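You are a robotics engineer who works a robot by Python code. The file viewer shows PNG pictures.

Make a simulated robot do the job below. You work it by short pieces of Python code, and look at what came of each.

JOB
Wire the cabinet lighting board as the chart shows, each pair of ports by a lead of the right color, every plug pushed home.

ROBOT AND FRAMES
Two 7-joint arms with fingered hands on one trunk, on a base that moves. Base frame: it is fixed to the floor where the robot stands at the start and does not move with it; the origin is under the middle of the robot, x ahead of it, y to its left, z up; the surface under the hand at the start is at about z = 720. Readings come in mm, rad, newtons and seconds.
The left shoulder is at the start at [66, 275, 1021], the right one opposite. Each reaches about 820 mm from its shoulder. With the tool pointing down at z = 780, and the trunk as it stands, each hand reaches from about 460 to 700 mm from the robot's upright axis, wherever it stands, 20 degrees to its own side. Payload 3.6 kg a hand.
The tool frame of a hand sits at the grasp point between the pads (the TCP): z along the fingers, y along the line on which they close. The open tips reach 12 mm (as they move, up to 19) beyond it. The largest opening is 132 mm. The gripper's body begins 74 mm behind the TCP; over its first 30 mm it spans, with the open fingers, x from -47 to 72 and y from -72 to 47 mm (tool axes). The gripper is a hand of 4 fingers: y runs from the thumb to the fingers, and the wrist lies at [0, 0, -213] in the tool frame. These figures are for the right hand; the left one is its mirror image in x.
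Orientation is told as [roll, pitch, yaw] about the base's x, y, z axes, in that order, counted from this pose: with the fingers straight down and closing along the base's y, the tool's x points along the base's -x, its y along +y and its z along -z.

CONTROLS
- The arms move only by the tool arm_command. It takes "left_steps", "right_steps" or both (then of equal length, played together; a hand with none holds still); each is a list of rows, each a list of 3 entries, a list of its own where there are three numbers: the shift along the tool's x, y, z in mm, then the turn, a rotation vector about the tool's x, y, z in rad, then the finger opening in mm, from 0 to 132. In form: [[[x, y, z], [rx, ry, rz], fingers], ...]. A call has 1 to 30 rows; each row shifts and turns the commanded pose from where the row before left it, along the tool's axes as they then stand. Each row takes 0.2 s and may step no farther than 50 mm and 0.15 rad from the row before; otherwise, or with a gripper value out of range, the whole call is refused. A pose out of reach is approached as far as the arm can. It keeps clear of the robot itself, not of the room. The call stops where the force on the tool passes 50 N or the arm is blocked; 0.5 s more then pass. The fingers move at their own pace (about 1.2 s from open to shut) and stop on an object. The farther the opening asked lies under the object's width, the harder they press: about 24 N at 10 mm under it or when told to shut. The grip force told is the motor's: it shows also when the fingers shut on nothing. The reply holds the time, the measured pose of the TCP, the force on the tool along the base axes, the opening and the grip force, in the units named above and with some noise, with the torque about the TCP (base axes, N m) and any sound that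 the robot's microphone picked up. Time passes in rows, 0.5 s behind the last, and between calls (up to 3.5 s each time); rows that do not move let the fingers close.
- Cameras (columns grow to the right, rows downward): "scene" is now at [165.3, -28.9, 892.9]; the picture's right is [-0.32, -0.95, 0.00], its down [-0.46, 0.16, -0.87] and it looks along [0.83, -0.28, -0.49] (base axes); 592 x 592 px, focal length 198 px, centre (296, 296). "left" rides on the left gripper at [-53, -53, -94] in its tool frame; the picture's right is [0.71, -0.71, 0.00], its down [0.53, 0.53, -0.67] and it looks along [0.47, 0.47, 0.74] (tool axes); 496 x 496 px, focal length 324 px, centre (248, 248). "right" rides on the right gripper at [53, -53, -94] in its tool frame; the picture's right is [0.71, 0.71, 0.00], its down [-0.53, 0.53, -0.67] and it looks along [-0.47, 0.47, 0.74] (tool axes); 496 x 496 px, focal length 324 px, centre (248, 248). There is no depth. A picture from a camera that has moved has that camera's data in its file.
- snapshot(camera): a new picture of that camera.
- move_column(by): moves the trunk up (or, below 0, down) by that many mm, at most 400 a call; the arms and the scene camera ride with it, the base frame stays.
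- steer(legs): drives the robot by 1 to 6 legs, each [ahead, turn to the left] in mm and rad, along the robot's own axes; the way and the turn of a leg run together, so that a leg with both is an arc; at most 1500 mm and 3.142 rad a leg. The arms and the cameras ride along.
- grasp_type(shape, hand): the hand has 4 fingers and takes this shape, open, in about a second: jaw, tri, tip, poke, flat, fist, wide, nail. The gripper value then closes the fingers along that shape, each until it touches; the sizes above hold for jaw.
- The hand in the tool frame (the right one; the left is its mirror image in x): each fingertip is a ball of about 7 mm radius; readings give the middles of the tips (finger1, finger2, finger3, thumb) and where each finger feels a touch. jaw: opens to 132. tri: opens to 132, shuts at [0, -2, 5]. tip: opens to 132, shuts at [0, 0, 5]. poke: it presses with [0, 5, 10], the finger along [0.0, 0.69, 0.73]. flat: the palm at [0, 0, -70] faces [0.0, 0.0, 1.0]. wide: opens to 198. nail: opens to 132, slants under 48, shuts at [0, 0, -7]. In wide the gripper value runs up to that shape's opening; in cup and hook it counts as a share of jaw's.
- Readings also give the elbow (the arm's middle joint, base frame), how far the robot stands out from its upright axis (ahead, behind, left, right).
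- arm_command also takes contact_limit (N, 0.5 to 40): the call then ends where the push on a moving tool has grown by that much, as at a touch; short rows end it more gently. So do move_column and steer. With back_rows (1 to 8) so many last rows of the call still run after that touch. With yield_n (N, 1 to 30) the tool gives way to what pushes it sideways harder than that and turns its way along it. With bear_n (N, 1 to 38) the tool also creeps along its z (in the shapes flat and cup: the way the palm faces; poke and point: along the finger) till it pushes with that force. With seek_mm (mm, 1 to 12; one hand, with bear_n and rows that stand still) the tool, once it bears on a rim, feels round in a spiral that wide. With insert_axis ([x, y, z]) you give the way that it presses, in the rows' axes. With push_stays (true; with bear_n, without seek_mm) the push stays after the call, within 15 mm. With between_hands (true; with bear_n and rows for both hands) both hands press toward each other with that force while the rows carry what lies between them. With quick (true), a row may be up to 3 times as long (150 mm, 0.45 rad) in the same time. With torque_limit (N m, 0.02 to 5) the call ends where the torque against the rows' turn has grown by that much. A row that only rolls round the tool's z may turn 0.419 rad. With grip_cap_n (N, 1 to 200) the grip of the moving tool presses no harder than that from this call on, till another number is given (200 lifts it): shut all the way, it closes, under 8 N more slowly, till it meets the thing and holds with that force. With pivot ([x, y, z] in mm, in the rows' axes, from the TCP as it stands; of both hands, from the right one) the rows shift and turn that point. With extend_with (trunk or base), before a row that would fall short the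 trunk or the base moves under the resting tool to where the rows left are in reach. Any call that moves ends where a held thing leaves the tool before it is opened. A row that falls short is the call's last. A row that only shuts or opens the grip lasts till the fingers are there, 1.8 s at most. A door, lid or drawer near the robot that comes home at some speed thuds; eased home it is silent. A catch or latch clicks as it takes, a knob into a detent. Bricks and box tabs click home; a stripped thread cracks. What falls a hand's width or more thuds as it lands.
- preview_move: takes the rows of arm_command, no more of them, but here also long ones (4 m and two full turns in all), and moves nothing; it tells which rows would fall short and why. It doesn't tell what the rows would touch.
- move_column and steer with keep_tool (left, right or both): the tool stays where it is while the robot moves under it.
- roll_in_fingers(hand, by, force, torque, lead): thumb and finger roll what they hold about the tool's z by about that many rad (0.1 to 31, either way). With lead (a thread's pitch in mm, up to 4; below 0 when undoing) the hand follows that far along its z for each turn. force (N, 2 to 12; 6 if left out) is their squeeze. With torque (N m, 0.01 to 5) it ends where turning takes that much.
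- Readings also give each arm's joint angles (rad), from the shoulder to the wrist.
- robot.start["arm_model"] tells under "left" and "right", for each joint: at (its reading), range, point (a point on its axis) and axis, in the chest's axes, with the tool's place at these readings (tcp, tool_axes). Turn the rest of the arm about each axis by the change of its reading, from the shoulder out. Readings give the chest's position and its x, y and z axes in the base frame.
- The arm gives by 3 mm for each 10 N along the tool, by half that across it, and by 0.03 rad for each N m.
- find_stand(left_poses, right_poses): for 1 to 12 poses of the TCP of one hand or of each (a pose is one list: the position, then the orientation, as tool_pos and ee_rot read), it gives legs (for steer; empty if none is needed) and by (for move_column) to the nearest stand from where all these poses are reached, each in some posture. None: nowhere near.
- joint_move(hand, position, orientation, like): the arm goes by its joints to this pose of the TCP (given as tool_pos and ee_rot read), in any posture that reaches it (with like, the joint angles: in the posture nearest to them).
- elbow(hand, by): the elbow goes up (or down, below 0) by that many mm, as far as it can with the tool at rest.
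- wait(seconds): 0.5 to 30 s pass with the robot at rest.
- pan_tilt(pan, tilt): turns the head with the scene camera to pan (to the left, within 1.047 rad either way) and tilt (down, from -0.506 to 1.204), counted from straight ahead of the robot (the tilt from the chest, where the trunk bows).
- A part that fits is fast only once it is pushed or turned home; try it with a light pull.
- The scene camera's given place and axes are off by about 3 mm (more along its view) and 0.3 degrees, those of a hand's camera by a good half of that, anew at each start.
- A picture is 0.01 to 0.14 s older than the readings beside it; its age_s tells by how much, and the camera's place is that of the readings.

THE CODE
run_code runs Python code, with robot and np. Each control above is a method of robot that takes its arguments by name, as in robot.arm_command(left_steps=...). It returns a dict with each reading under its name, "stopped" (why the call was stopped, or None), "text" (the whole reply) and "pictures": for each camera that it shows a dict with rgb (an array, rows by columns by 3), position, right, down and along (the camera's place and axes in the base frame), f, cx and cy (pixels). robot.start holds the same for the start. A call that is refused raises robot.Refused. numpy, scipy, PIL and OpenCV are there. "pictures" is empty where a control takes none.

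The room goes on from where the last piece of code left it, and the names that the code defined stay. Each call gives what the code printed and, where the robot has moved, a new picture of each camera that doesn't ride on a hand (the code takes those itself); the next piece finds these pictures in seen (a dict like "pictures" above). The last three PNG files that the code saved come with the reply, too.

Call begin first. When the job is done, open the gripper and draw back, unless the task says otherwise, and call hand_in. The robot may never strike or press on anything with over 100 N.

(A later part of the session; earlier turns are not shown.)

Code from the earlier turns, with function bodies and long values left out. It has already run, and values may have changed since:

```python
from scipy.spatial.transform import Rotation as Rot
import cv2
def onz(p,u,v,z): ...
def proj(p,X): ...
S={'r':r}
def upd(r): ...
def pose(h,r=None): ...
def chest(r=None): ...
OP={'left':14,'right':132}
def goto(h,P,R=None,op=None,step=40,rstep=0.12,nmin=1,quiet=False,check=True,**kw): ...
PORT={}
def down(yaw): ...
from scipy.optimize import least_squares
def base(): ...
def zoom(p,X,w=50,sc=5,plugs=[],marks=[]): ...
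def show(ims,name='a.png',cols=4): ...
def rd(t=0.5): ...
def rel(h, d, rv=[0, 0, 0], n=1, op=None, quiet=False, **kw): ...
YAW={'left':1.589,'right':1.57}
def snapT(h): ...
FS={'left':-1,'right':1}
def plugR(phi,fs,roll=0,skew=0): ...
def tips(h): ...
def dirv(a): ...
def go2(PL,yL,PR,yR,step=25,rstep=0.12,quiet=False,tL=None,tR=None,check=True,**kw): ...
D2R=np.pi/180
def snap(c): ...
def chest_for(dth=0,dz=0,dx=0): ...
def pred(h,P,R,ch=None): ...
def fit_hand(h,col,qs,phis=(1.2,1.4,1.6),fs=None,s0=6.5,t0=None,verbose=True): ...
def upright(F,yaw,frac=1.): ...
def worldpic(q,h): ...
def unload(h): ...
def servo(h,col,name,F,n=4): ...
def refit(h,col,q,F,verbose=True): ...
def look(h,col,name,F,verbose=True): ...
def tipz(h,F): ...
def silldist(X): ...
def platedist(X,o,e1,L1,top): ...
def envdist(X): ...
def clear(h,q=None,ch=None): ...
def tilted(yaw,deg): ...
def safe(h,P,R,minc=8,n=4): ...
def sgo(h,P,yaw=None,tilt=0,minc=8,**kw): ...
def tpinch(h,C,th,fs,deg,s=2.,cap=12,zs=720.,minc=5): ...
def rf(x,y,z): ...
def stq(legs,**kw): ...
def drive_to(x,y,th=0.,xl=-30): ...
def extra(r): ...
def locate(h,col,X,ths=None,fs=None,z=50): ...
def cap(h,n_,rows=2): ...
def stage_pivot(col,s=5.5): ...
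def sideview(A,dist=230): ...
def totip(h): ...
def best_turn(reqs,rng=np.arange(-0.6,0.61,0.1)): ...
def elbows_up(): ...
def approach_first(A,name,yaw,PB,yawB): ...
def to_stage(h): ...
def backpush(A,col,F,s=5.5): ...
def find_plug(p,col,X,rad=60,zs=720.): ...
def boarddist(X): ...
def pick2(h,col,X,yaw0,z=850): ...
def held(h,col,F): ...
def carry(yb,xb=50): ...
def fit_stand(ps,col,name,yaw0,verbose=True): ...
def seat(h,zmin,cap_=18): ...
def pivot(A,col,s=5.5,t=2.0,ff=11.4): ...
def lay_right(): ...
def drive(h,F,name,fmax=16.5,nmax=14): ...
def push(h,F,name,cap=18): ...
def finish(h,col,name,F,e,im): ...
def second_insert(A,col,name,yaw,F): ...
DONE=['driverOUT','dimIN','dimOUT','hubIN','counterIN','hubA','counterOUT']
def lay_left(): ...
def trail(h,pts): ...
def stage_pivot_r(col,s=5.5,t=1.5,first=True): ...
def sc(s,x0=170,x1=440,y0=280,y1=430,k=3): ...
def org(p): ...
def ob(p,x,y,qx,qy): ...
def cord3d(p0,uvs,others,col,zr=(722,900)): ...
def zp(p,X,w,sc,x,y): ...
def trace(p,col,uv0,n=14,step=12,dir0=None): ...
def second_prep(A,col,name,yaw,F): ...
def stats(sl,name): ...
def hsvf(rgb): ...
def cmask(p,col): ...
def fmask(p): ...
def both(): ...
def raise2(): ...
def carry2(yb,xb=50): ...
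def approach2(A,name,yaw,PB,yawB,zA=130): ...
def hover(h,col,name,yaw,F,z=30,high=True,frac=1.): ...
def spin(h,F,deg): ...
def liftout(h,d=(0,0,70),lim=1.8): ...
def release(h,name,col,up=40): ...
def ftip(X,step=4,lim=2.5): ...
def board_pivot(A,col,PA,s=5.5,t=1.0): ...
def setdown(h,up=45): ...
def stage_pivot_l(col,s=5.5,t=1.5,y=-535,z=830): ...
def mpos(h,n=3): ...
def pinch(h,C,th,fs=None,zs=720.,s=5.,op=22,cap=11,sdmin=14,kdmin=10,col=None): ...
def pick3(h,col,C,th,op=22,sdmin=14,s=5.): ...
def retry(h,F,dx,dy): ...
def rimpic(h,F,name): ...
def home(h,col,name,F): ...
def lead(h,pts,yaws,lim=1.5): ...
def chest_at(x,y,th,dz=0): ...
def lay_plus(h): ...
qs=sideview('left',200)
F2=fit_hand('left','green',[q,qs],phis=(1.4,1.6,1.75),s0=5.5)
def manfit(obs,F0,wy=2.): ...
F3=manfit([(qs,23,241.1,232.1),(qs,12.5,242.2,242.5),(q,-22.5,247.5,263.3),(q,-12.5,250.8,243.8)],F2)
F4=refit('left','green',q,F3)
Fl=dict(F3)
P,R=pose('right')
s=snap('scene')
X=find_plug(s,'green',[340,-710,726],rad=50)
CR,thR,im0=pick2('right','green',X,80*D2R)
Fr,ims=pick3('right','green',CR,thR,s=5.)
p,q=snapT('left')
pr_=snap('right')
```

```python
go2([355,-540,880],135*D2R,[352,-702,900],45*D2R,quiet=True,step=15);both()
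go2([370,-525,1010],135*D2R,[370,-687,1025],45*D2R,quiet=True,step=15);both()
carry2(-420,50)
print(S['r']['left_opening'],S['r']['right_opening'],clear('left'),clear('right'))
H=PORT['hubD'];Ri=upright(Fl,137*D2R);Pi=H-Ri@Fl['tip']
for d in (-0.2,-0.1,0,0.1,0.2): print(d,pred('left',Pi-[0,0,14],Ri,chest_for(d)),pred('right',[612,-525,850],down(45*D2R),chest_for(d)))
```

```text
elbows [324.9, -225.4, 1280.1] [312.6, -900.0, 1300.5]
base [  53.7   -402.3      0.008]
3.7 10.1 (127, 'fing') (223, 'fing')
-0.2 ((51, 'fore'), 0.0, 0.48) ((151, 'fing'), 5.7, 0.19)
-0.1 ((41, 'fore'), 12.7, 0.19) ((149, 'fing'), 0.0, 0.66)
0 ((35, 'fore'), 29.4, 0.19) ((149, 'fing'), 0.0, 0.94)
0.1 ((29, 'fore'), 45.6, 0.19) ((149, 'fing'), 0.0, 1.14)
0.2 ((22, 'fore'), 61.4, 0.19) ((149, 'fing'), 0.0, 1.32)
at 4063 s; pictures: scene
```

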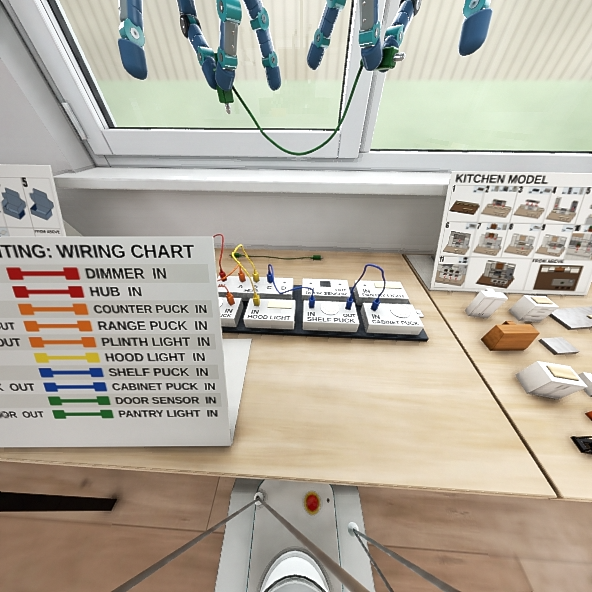

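```python
for dz in (0,-20,-40):
  for d in (-0.22,-0.18,-0.14,-0.1): print(dz,d,pred('left',Pi-[0,0,14],Ri,chest_for(d,dz)),pred('right',[608,-525,850],down(45*D2R),chest_for(d,dz)))
print(chest()[0])
```

```text
0 -0.22 ((52, 'upper'), 0.0, 0.58) ((155, 'fing'), 6.4, 0.19)
0 -0.18 ((47, 'fore'), 0.0, 0.33) ((153, 'fing'), 0.1, 0.27)
0 -0.14 ((44, 'fore'), 5.9, 0.19) ((153, 'fing'), 0.0, 0.56)
0 -0.1 ((41, 'fore'), 12.7, 0.19) ((153, 'fing'), 0.0, 0.71)
-20 -0.22 ((43, 'upper'), 0.0, 0.69) ((154, 'fing'), 2.8, 0.2)
-20 -0.18 ((43, 'upper'), 0.0, 0.53) ((153, 'fing'), 0.0, 0.47)
-20 -0.14 ((38, 'fore'), 0.8, 0.2) ((153, 'fing'), 0.0, 0.64)
-20 -0.1 ((36, 'fore'), 7.6, 0.19) ((153, 'fing'), 0.0, 0.77)
-40 -0.22 ((34, 'upper'), 0.0, 0.78) ((153, 'fing'), 0.1, 0.27)
-40 -0.18 ((33, 'upper'), 0.0, 0.65) ((153, 'fing'), 0.0, 0.56)
-40 -0.14 ((35, 'upper'), 0.0, 0.47) ((153, 'fing'), 0.0, 0.71)
-40 -0.1 ((30, 'fore'), 2.9, 0.2) ((153, 'fing'), 0.0, 0.82)
[  55.5 -402.4 1208.4]
at 4063 s; pictures: none, as the robot has not moved
```

```python
go2([585,-362,1110],137*D2R,[575,-524,1120],45*D2R,quiet=True,step=20);both()
stq([[0,-0.175]],keep_tool='both');both()
upd(robot.move_column(by=-30.));both()
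print(base(),pred('left',Pi-[0,0,14],Ri),pred('right',[608,-525,850],down(45*D2R)))
PL=np.r_[Pi[:2],915];PR=np.array([608,-525,925.])
print(safe('left',PL,down(137*D2R)),safe('right',PR,down(45*D2R)))
go2(PL,137*D2R,PR,45*D2R,quiet=True,step=15);both();rd()
p,q=snapT('left');pr_=snap('right');Ft=refit('left','green',q,Fl)
show([zoom(q,[0,0,10],62,4,[(Fl['C'],Fl['R'])]),p['rgb'],pr_['rgb'],sc(snap('scene'),170,420,180,380,2)],'a.png',4);print(clear('left'),clear('right'))
```

```text
[  53.8   -392.6     -0.168] ((41, 'upper'), 0.0, 0.6) ((153, 'fing'), 0.0, 0.56)
(106, 'fing') (137, 'fing')
left refit phi 92.3 s 5.3 t -4.2 skew -3.3 score 45 (was 45) tip [ 5.1 -1.9 32.4]
(120, 'upper') (139, 'fing')
at 4071 s; pictures: scene, a.png
```

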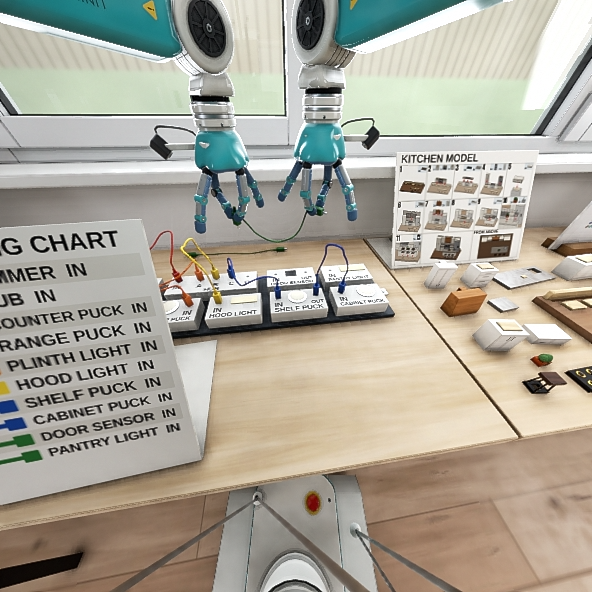

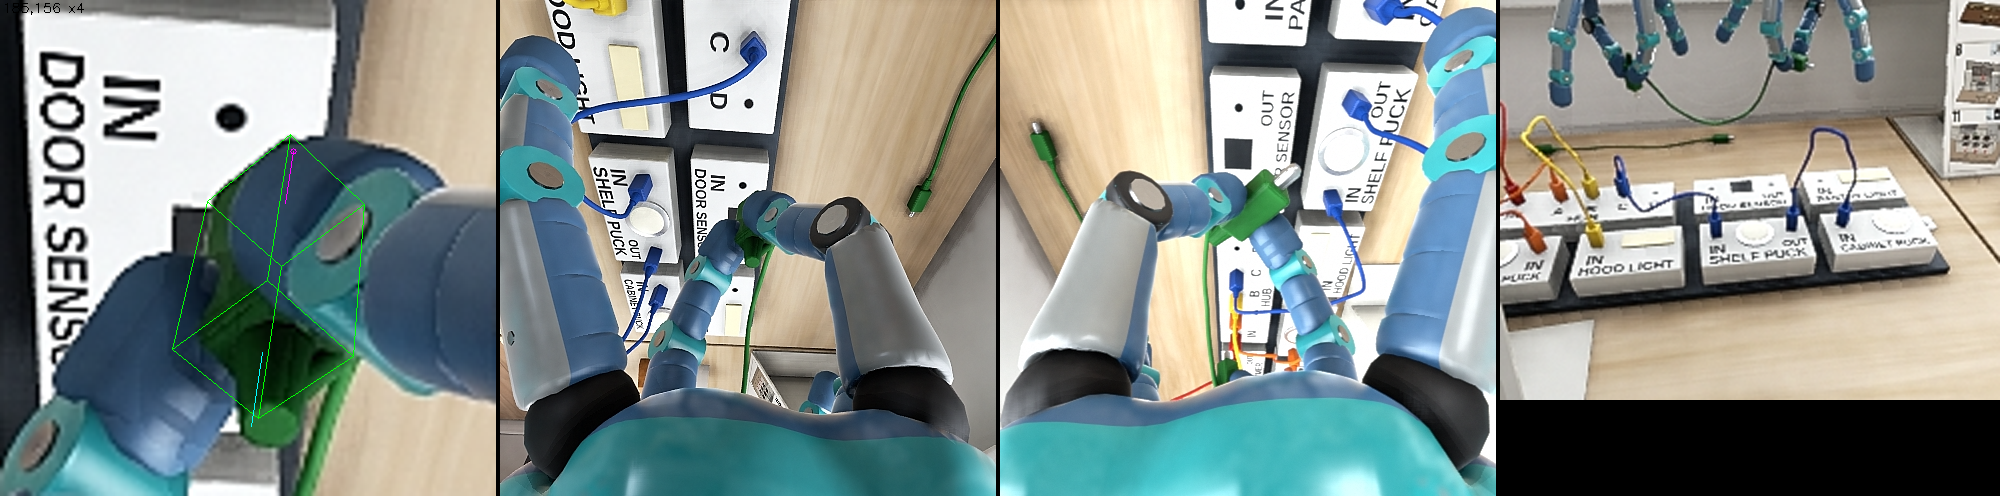

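```python
Fl=Ft;Ri=upright(Fl,137*D2R);Pi=H-Ri@Fl['tip']
tv=Rot.from_matrix(Ri@down(137*D2R).T).as_rotvec()
go2(Pi+[0,0,60],137*D2R,[608,-525,880],45*D2R,tL=tv,quiet=True,step=10);both()
sgo('right',[608,-525,865],step=10)
r=goto('left',Pi+[0,0,30],Ri,step=8,quiet=True,contact_limit=3);print(r['stopped']);rd()
r=goto('left',Pi+[0,0,15],Ri,step=6,quiet=True,contact_limit=3);print(r['stopped']);r=rd();print(r['left_mean force'],r.get('left_touch'))
F_,e,im=look('left','green','hubD',Fl)
pr_=snap('right');P,R=pose('left');p=snap('left')
show([cv2.resize(im,(660,660)),zoom(pr_,H+[0,0,20],33,10,[(P+R@F_['C'],R@F_['R'])],[H]),cv2.resize(p['rgb'],(660,660)),cv2.resize(pr_['rgb'],(660,660))],'a.png',2)
```

```text
right [610.1, -525.8, 864.2] pred (143, 'fing') now (146, 'fing')
None
None
[0.16, 0.26, 0.2] [None, [-0.3, 6.1, 5.4], None, [-0.3, -7.1, 4.4]]
left refit phi 92.8 s 5.6 t -4.2 skew -3.6 score 55 (was 45) tip [ 5.4 -2.2 32.7]
  hole map [ 621.3 -366.1  762. ] tip [ 621.7 -365.8  774.1] err [ -0.4  -0.4 -12.1] axis [ 0.01  0.   -1.  ]
at 4078 s; pictures: scene, a.png
```

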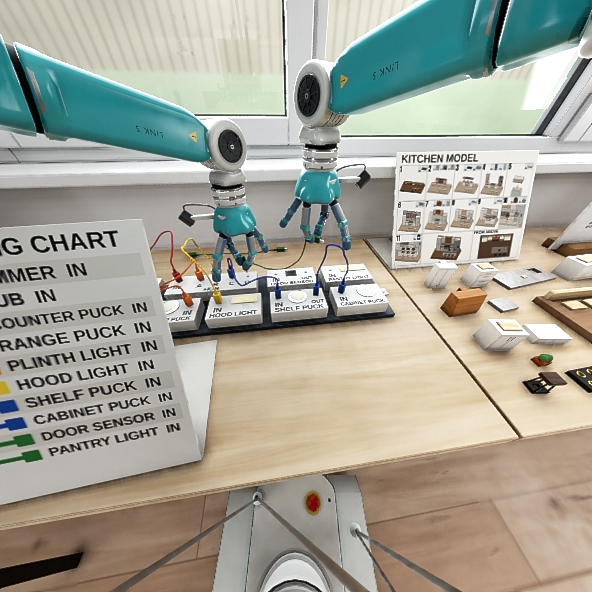

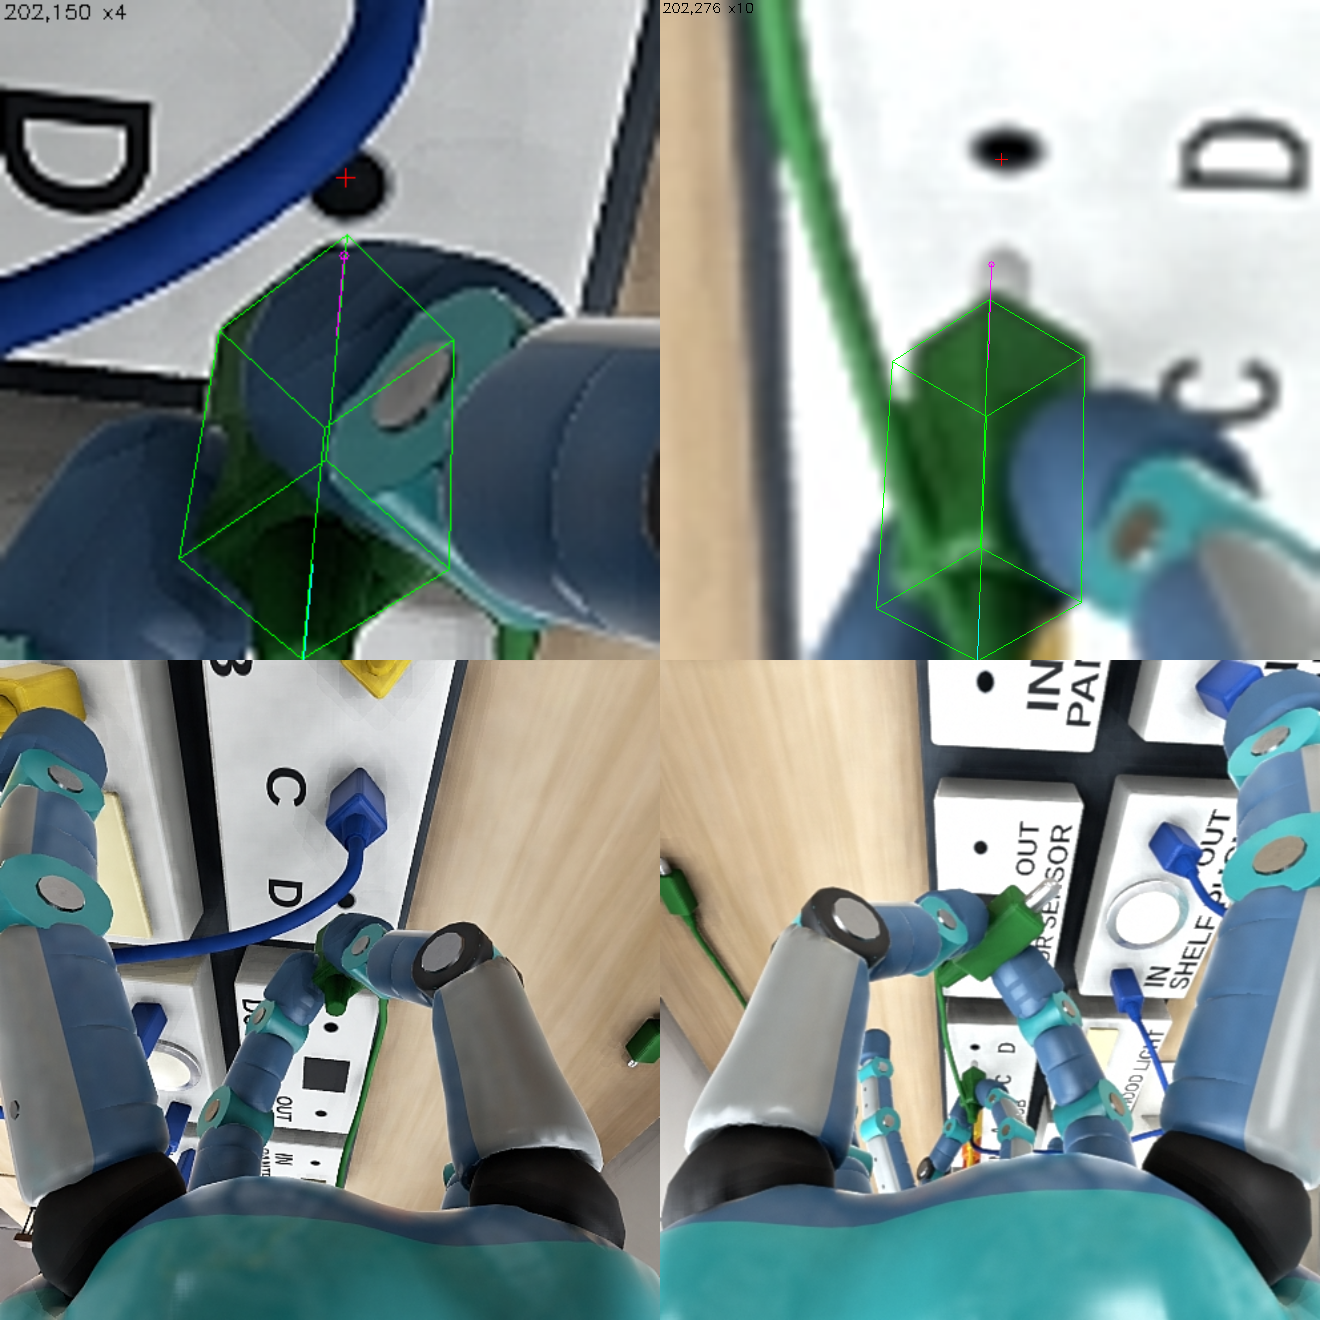

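```python
Fl=F_
rel('left',[0,-0.3,-7],n=4,contact_limit=3,quiet=True);rd()
pr_=snap('right');P,R=pose('left');im1=zoom(pr_,H+[0,0,15],27,10,[(P+R@Fl['C'],R@Fl['R'])],[H]);print(P+R@Fl['tip'])
ok=push('left',Fl,'hubD',cap=17)
pr_=snap('right');P,R=pose('left');im2=zoom(pr_,H+[0,0,15],27,10,[(P+R@Fl['C'],R@Fl['R'])],[H])
show([im1,im2,snap('left')['rgb']]);print(ok,S['r']['left_opening'],S['r']['right_opening'])
```

```text
[ 620.707 -367.75   767.065]
left pos [617.0, -366.2, 792.5] rot [0.053, -0.039, 2.392] F [0.5, 0.0, 2.5] op 4.1 gf 13.8 elb [438.2, -166.4, 1097.7] stop stopped in row 7 (left hand): the force on the tool changed by as much as was asked; the commanded pose now lies on the row's line, as far along as the tool got
first depth 2.4 [-0.09, 0.43, 1.89]
['2.5/-0.4,0.3,2.0', '4.0/-0.7,0.5,5.1', '4.5/-0.8,0.3,6.2', '5.1/-1.1,0.9,7.3', '6.1/-0.8,1.1,9.3', '7.5/-1.5,1.6,7.9', '8.9/-0.9,1.2,8.1 snap', '11.6/-2.0,2.0,12.1'] snap True
True 4.3 10.1
at 4091 s; pictures: scene, a.png
```

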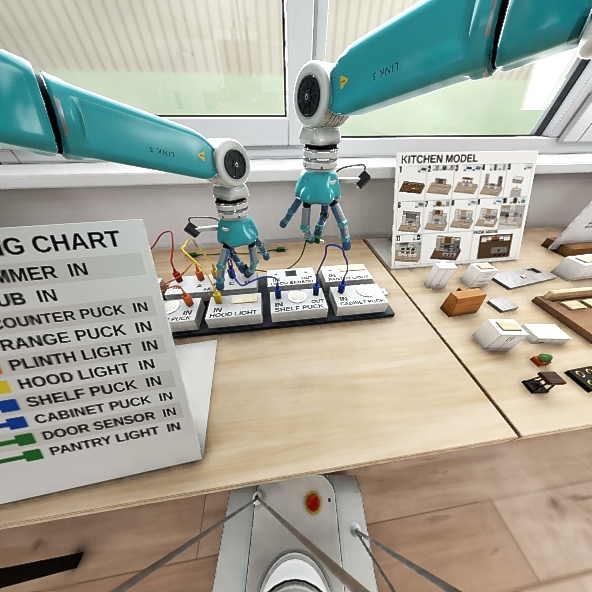

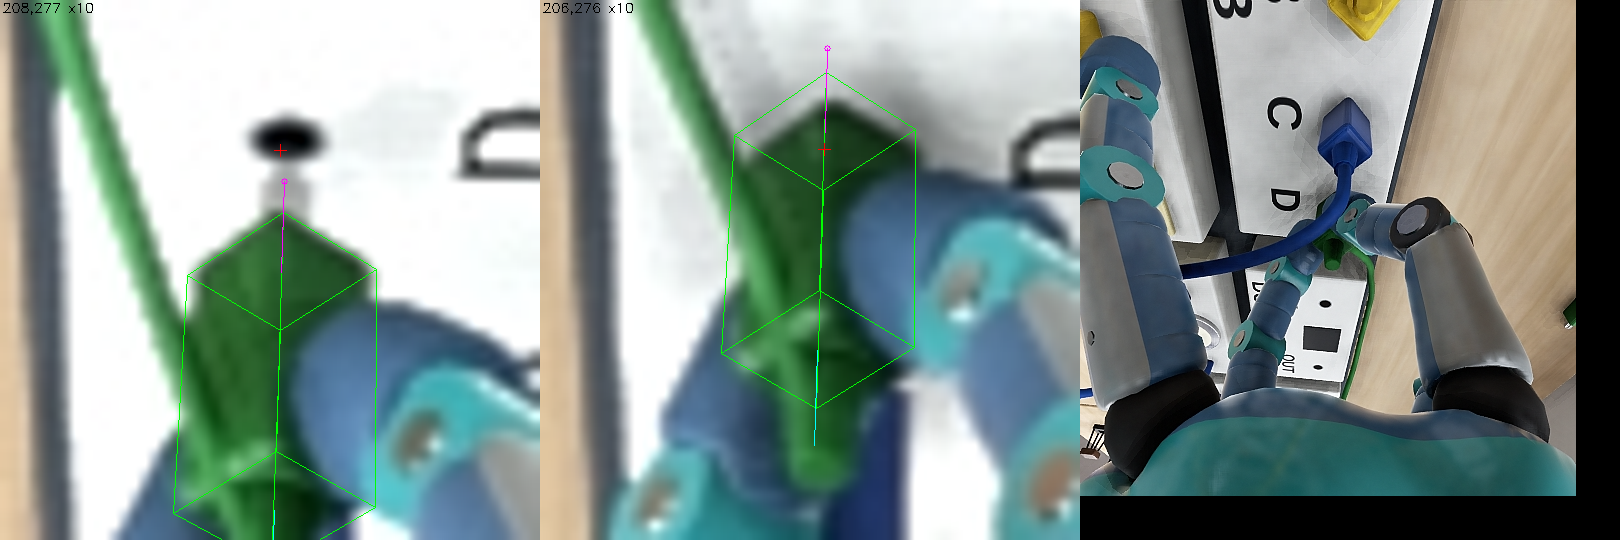

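```python
unload('left');cap('left',2.5,3);r=rd();P,R=pose('left');print([(P+R@t).round(0) for t in tips('left')],r.get('left_touch'))
OP['left']=17;upd(robot.arm_command(left_steps=[[[0,0,0],[0,0,0],17]]*2));r=rd();P,R=pose('left');print([(P+R@t).round(0) for t in tips('left')],r.get('left_touch'),r['left_mean force'])
spin('left',Fl,-5)
OP['left']=26;upd(robot.arm_command(left_steps=[[[0,0,0],[0,0,0],26]]*2));r=rd();P,R=pose('left');print([(P+R@t).round(0) for t in tips('left')],r.get('left_touch'),r['left_mean force'])
DONE.append('hubD')
liftout('left',(2,-2,32),2.0)
w=worldpic(snapT('left')[1],'left');pr_=snap('right');Cs,Rs,x=fit_stand([w,pr_],'green','hubD',[YAW['left']])
show([zoom(w,H+[0,0,12],62,4,[(Cs,Rs)]),zoom(pr_,H+[0,0,15],31,8,[(Cs,Rs)]),snap('left')['rgb'],pr_['rgb']])
```

```text
unloaded [ 0.18 -0.02 -0.14] [617.5, -365.6, 785.3]
[array([ 555., -308.,  790.]), array([ 612., -372.,  781.]), array([ 679., -424.,  784.]), array([ 623., -360.,  779.])] [None, [-0.3, 6.1, 5.4], None, [0.3, -6.8, 5.0]]
[array([ 548., -301.,  797.]), array([ 607., -377.,  781.]), array([ 689., -431.,  790.]), array([ 627., -354.,  780.])] None [-0.13, 0.09, -0.08]
[array([ 554., -295.,  798.]), array([ 602., -379.,  782.]), array([ 682., -437.,  790.]), array([ 632., -353.,  780.])] None [0.36, 0.38, -0.07]
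lift [620.4, -366.7, 818.6] [0.11, -0.24, 0.29] None   
hubD tilt [ 5.3 -3.4] yaw 145 gap 3.0 off [ 0.3 -0.8] score 115
at 4102 s; pictures: scene, a.png
```

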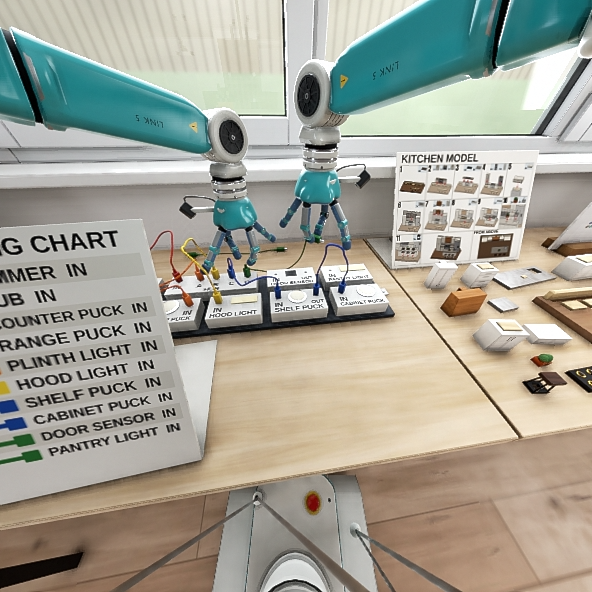

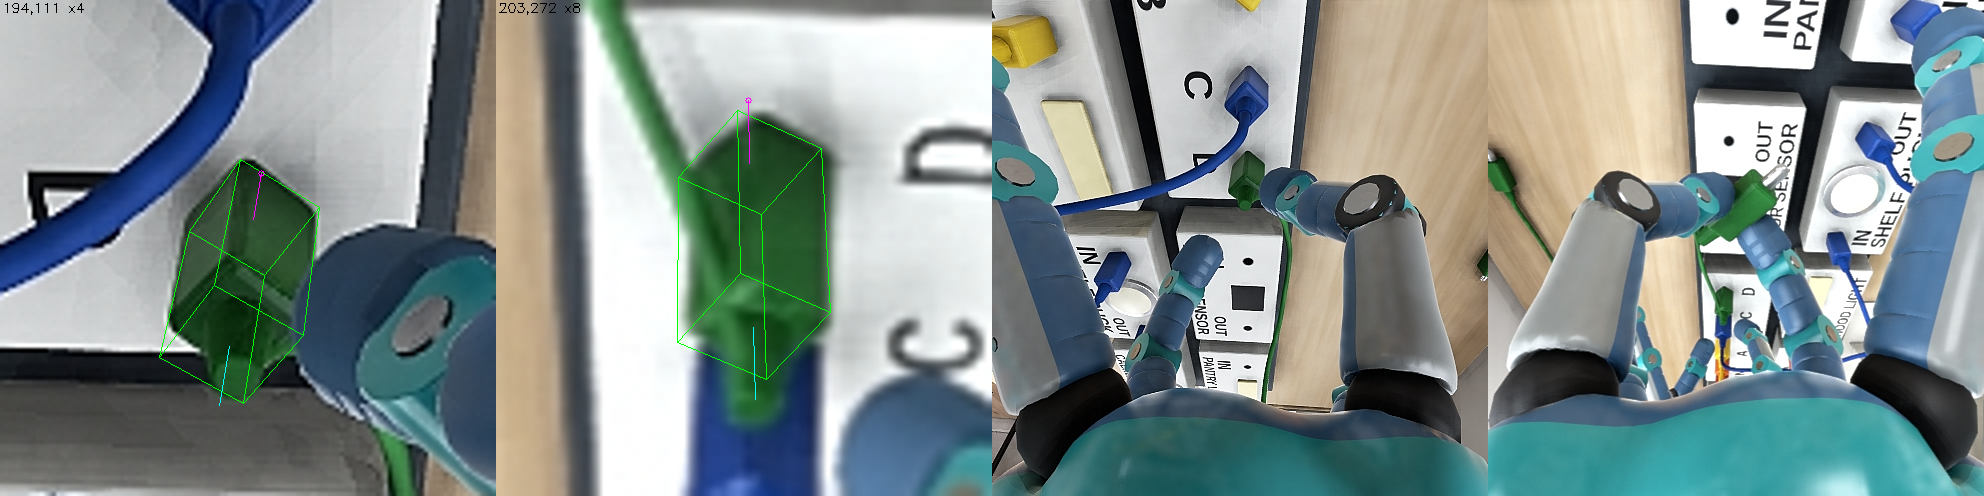

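```python
st=liftout('left',(2,-12,45),1.8)
if not st: st=liftout('left',(0,0,70),1.8)
pl=snap('left');pr_=snap('right')
show([pl['rgb'],pr_['rgb'],sc(snap('scene'),170,420,180,380,2)])
for d in (0,0.1,0.2,0.3):
    ch=chest_for(d);PA=np.array([612,-505,900.]);yB=125*D2R
    print(d,pred('right',PA,down(-10*D2R),ch),pred('left',PA+dirv(yB)*140-[0,0,35],down(yB),ch),pred('right',PORT['doorIN']+[0,0,18],down(45*D2R),ch))
```

```text
lift [622.7, -378.9, 862.1] [0.42, 0.41, -0.16] None   
lift [621.8, -379.0, 933.9] [0.2, 0.21, 0.38] None   
0 ((109, 'fing'), 0.0, 0.57) ((82, 'hand'), 0.0, 1.46) ((145, 'fore'), 32.8, 0.19)
0.1 ((109, 'fing'), 0.0, 0.88) ((81, 'fore'), 0.0, 1.32) ((149, 'fore'), 16.9, 0.19)
0.2 ((109, 'fing'), 0.0, 1.1) ((77, 'fore'), 0.0, 1.17) ((151, 'hand'), 0.4, 0.2)
0.3 ((109, 'fing'), 0.0, 1.28) ((72, 'fore'), 0.0, 1.0) ((151, 'hand'), 0.0, 0.75)
at 4109 s; pictures: scene, a.png
```

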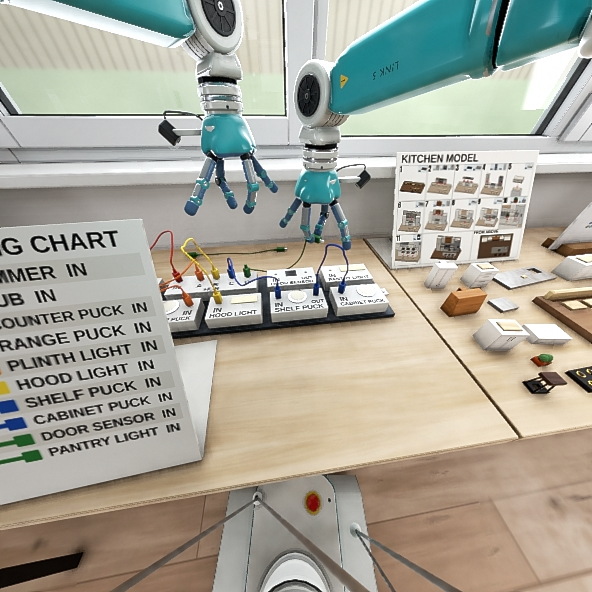

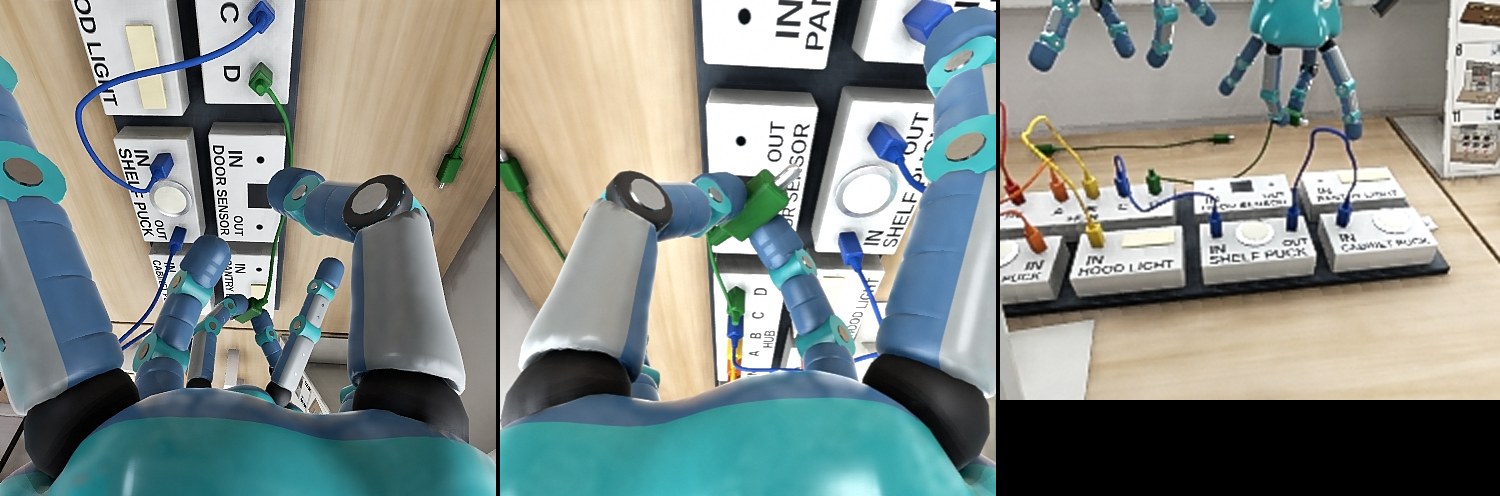

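```python
p,q=snapT('right');Fr=fit_hand('right','green',q,phis=(-0.2,0,0.2),t0=-1,s0=3.5)
pivot.__defaults__=(5.5,2.0,12.2)
stq([[0,0.2]],keep_tool='both');print(base())
Fr,ims=board_pivot('right','green',[620,-500,910],float(Fr['x'][1]),1.0)
show(ims+[snap('right')['rgb'],sc(snap('scene'),170,420,150,380,2)])
```

```text
right phi 12.1 s 3.3 w -0.1 t 3.1 roll -1.4 skew 5.1 score 87/231 mid [ 0.2 -0.   4. ] axis [0.974 0.089 0.209] tip [25.2  2.3 12.6]
[  54.2   -399.      -0.019]
left [620.5, -367.2, 934.3] pred (119, 'fing') now (121, 'fing')
turn 0.1 [((100, 'fing'), 0.0, 1.16), ((85, 'fore'), 0.0, 1.1)]
base [  56.8   -406.2      0.079] (120, 'fing') (145, 'fing')
left [560.2, -326.8, 933.1] pred (73, 'fing') now (74, 'fing')
right [608.2, -513.7, 908.5] pred (137, 'fing') now (139, 'fing')
right [620.3, -500.8, 910.0] pred (100, 'fing') now (99, 'fing')
left [560.0, -332.3, 935.9] pred (73, 'fing') now (73, 'fing')
start ball [12.3  1.  14.9] clear (72, 'fing') (99, 'fing')
end ball [12.6 -2.  -9.7] op 6.5
right phi 79.1 s 1.9 w -0.3 t 3.2 roll 6.1 skew -5.5 score 62/384 mid [-0.2  0.7  3.8] axis [ 0.188 -0.096  0.978] tip [ 1.4 -2.2 28.7]
at 4141 s; pictures: scene, a.png
```

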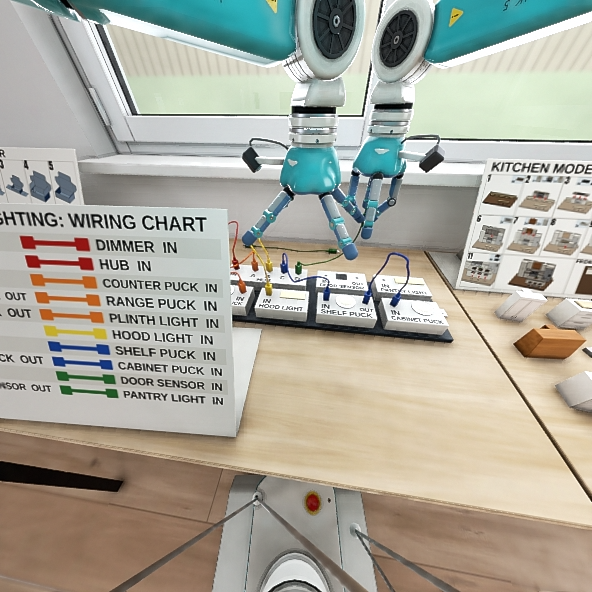

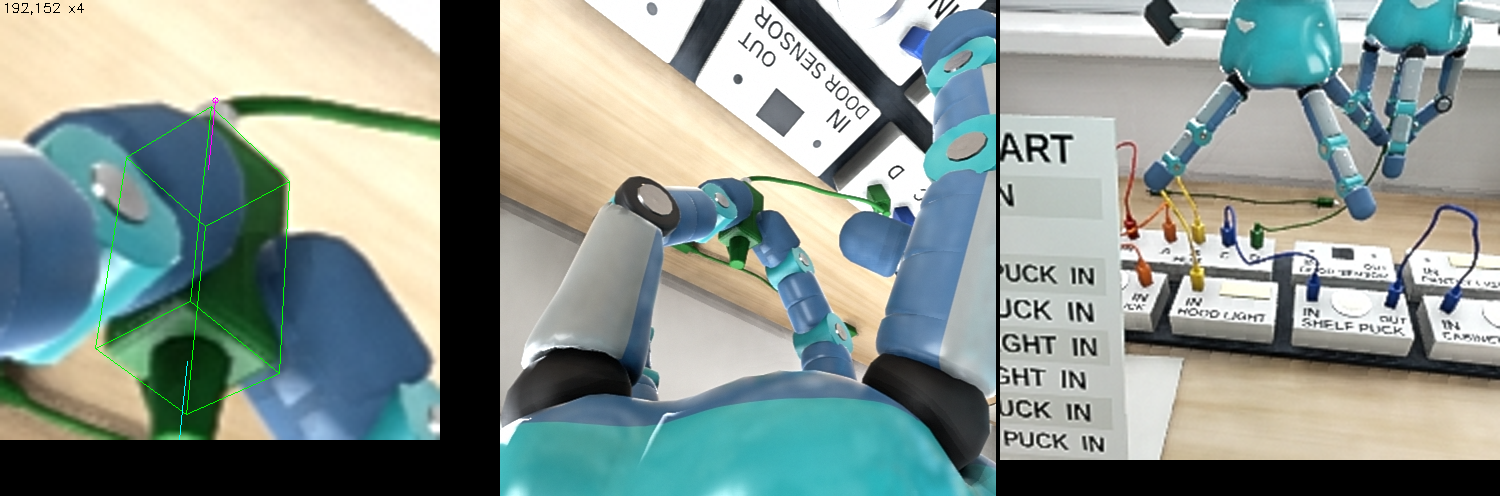

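```python
Pb=pose('left')[0];sgo('left',[575,Pb[1]+50,Pb[2]+50],None,step=20)
sgo('left',[575,-250,1000],135*D2R,step=20)
H=PORT['doorIN'];Ri=upright(Fr,45*D2R);Pi=H-Ri@Fr['tip'];print(Pi)
for d in (0,0.1,0.2,0.3):
    ch=chest_for(d);print(d,pred('right',Pi-[0,0,14],Ri,ch),pred('right',[672,-445,830],down(40*D2R),ch),pred('left',[575,-250,1000],down(135*D2R),ch))
```

```text
left [575.3, -340.3, 957.2] pred (57, 'fing') now (74, 'fing')
left [576.3, -249.1, 998.5] pred (66, 'fing') now (68, 'fing')
[ 615.96  -438.64   790.573]
0 ((161, 'hand'), 0.0, 0.94) ((107, 'hand'), 10.7, 0.19) ((67, 'fing'), 0.0, 1.3)
0.1 ((161, 'hand'), 0.0, 1.14) ((97, 'hand'), 0.0, 0.57) ((67, 'fing'), 0.0, 1.13)
0.2 ((161, 'hand'), 0.0, 1.31) ((97, 'hand'), 0.0, 0.9) ((67, 'fing'), 0.0, 0.93)
0.3 ((161, 'hand'), 0.0, 1.46) ((97, 'hand'), 0.0, 1.12) ((67, 'fing'), 0.0, 0.66)
at 4143 s; pictures: scene
```

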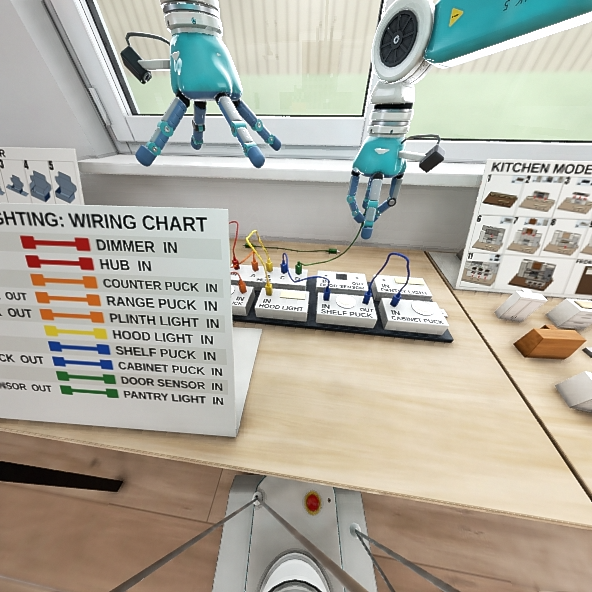

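```python
stq([[0,0.15]],keep_tool='both');print(base())
sgo('right',[680,-480,905],20*D2R,step=10)
sgo('right',[690,-455,835],35*D2R,step=8);rd()
pl=snap('left');pr_=snap('right')
show([cv2.resize(pl['rgb'],(800,800),interpolation=cv2.INTER_CUBIC),cv2.resize(pr_['rgb'],(800,800),interpolation=cv2.INTER_CUBIC)]);print(S['r']['right_opening'])
```

```text
[  53.9   -416.8      0.229]
right [679.7, -477.4, 904.6] pred (57, 'fing') now (59, 'fing')
right [690.5, -458.1, 833.6] pred (64, 'fing') now (81, 'hand')
6.6
at 4151 s; pictures: scene, a.png
```

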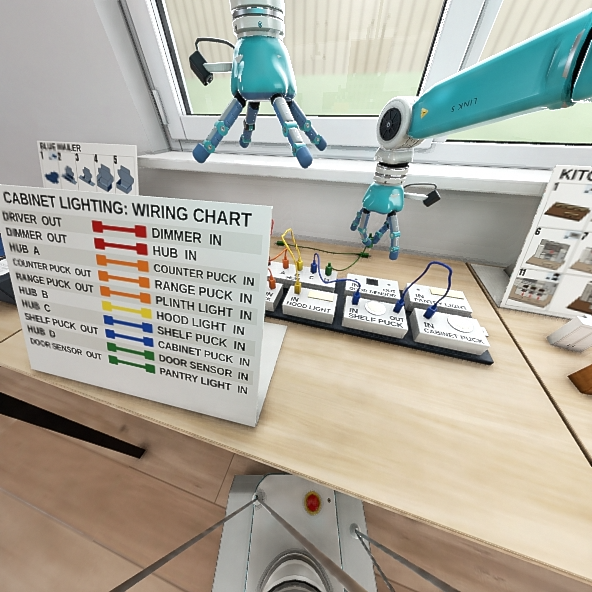

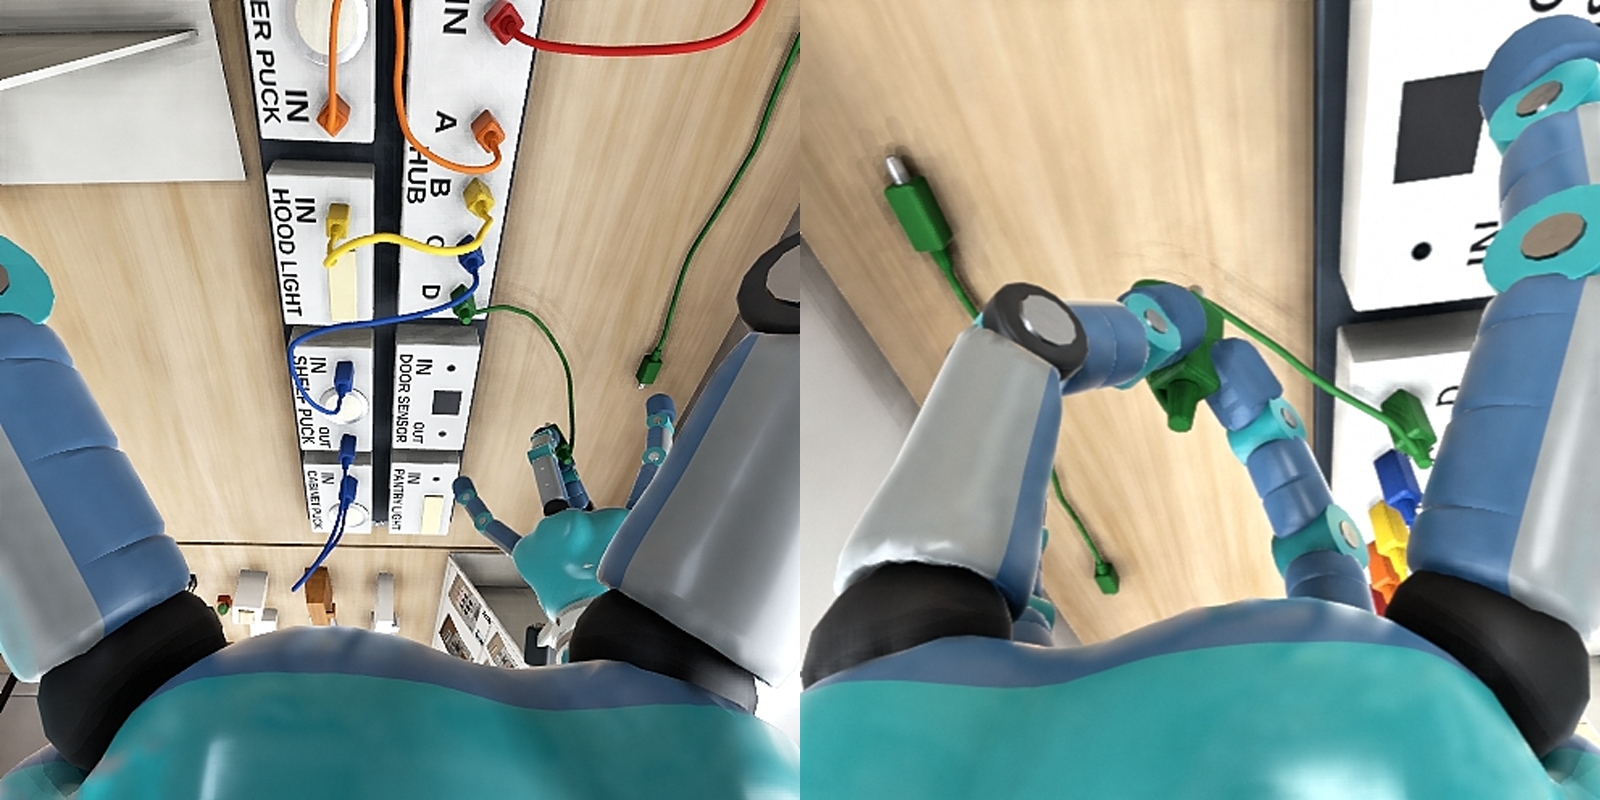

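```python
print(onz(pl,230.3,267,762),onz(pl,243,267,762))
Fr=held('right','green',Fr)
sgo('right',[650,-445,825],42*D2R,step=8)
sgo('right',[622,-440,825],45*D2R,step=8);rd()
Fr=held('right','green',Fr)
hover('right','green','doorIN',45*D2R,Fr,high=False,frac=0.6)
Fr,e,im=servo('right','green','doorIN',Fr)
pl=snap('left');P,R=pose('right')
show([cv2.resize(im,(660,660)),zoom(pl,H+[0,0,20],33,10,[(P+R@Fr['C'],R@Fr['R'])],[H]),cv2.resize(pl['rgb'],(660,660)),cv2.resize(snap('right')['rgb'],(660,660))],'a.png',2)
```

```text
[ 549.868 -506.058  762.   ] [ 568.312 -506.141  762.   ]
right refit phi 76.7 s 2.9 t 3.7 skew -7.1 score 68 (was 62) tip [ 2.2 -3.2 29.6]
right [650.4, -445.1, 824.4] pred (89, 'hand') now (120, 'hand')
right [619.8, -439.1, 825.6] pred (126, 'hand') now (150, 'hand')
right refit phi 78.9 s 2.2 t 3.3 skew -7.0 score 26 (was 68) tip [ 1.4 -2.8 29. ]
right phi 79.8 s 6.2 w 0.1 t 4.7 roll 0.6 skew 0.1 score 27/235 mid [-0.3  0.3  3.3] axis [0.176 0.002 0.984] tip [ 0.2  0.4 32.9]
pred ((163, 'hand'), 0.0, 1.15)
spare tips when seated [array([ 563., -490.,  773.]), array([ 670., -385.,  788.])]
clear (66, 'fing') (162, 'hand')
right refit phi 83.8 s 6.2 t 4.3 skew 1.8 score 36 (was 27) tip [-1.4  1.5 32.8]
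  hole seen [ 618.3 -435.9  762. ] tip [ 618.9 -433.9  776.3] err [ -0.6  -2.  -14.3] axis [-0.03  0.02 -1.  ]
  hole seen [ 616.3 -435.   762. ] tip [ 617.4 -434.8  775.2] err [ -1.1  -0.2 -13.2] axis [-0.02  0.02 -1.  ]
  hole seen [ 617.6 -436.   762. ] tip [ 617.9 -435.5  774.8] err [ -0.2  -0.5 -12.8] axis [-0.    0.01 -1.  ]
at 4159 s; pictures: scene, a.png
```

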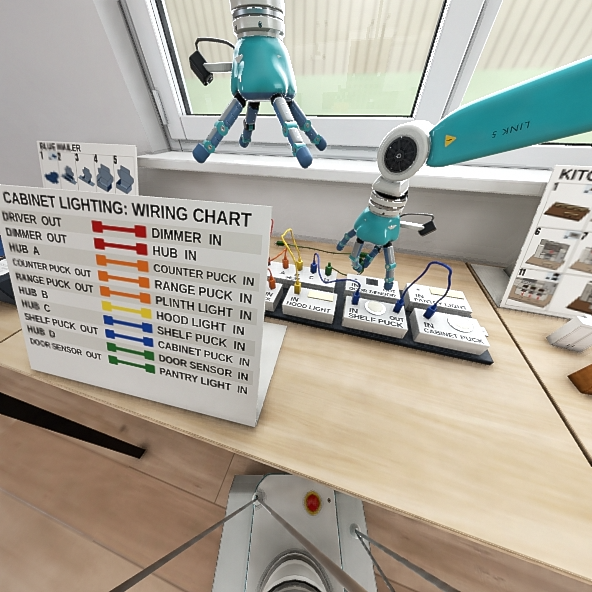

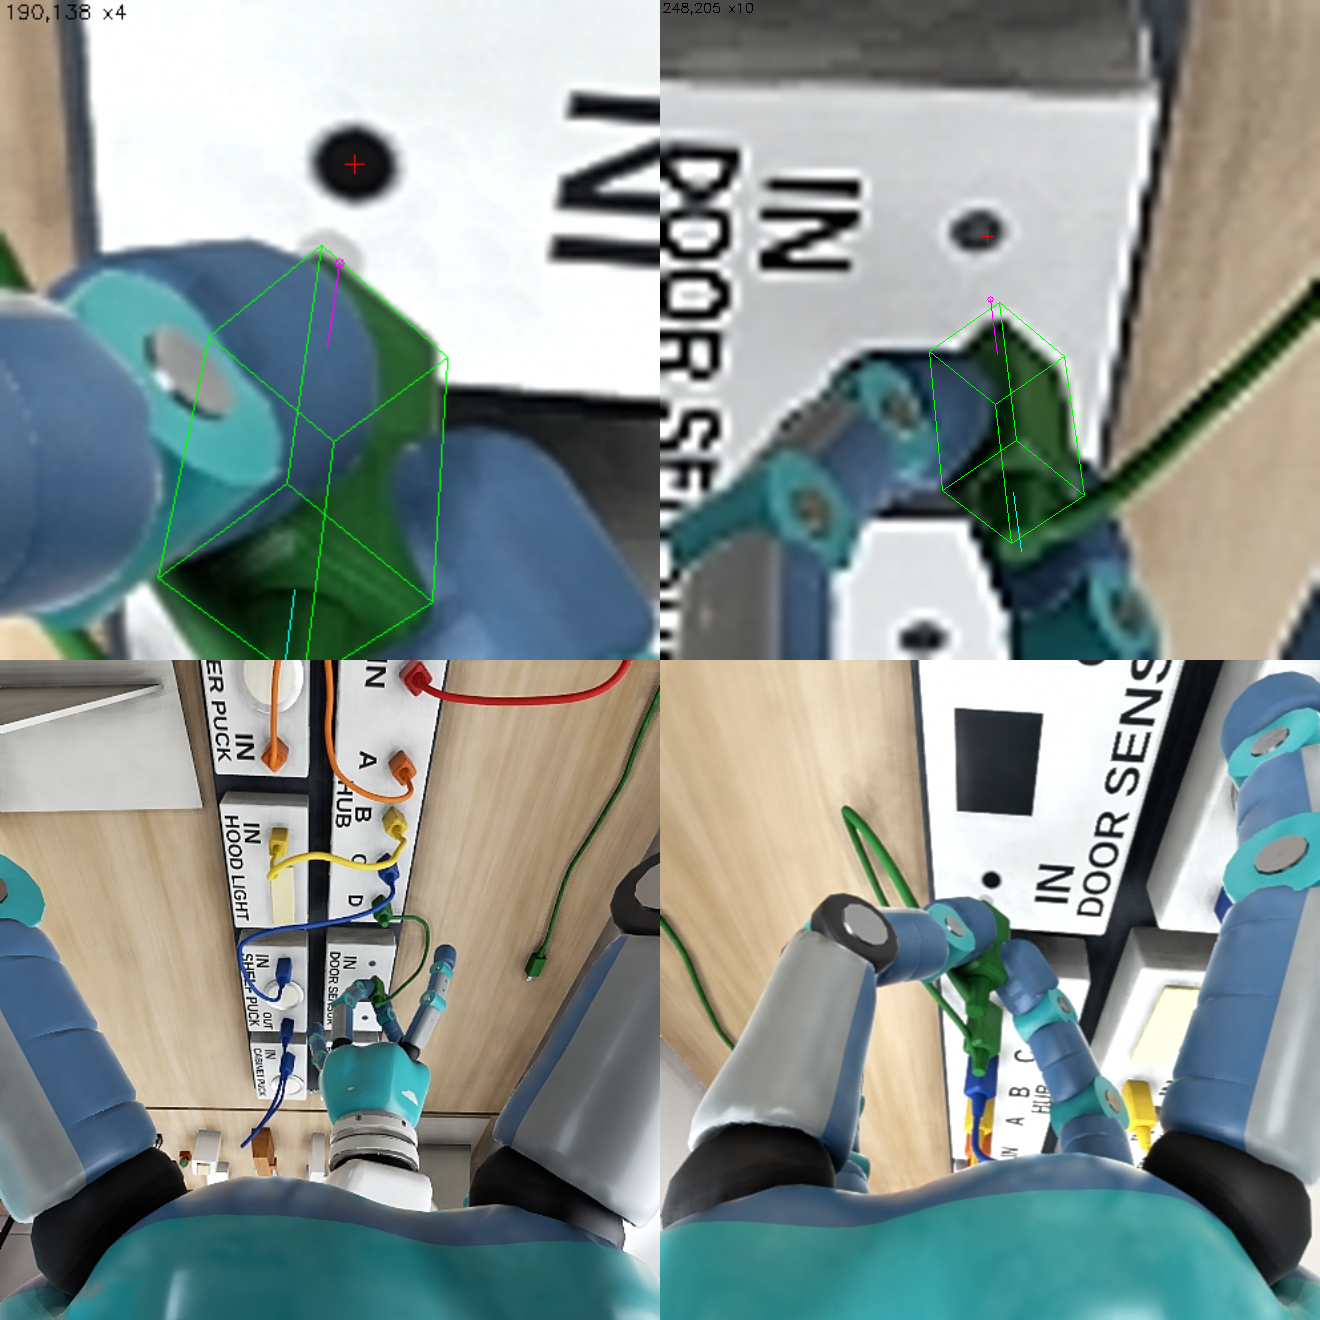

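```python
sgo('left',[590,-285,965],135*D2R,step=15);rd()
pl=snap('left');p,q=snapT('right');w=worldpic(q,'right');P,R=pose('right');s=snap('scene')
show([zoom(w,H+[0,0,32],65,6,[],[H]),zoom(pl,H+[0,0,22],39,10,[],[H]),zoom(s,H+[0,0,22],24,16,[],[H])],'a.png',2);print(P,tips('right'))
```

```text
left [590.4, -283.0, 963.0] pred (66, 'fing') now (73, 'fing')
[ 615.3 -439.5  806.5] [[ 75.7   0.8   3.6]
 [ -0.4   8.2   3.4]
 [-75.6  -0.3   4.1]
 [ -0.2  -7.5   3.2]]
at 4161 s; pictures: scene, a.png
```

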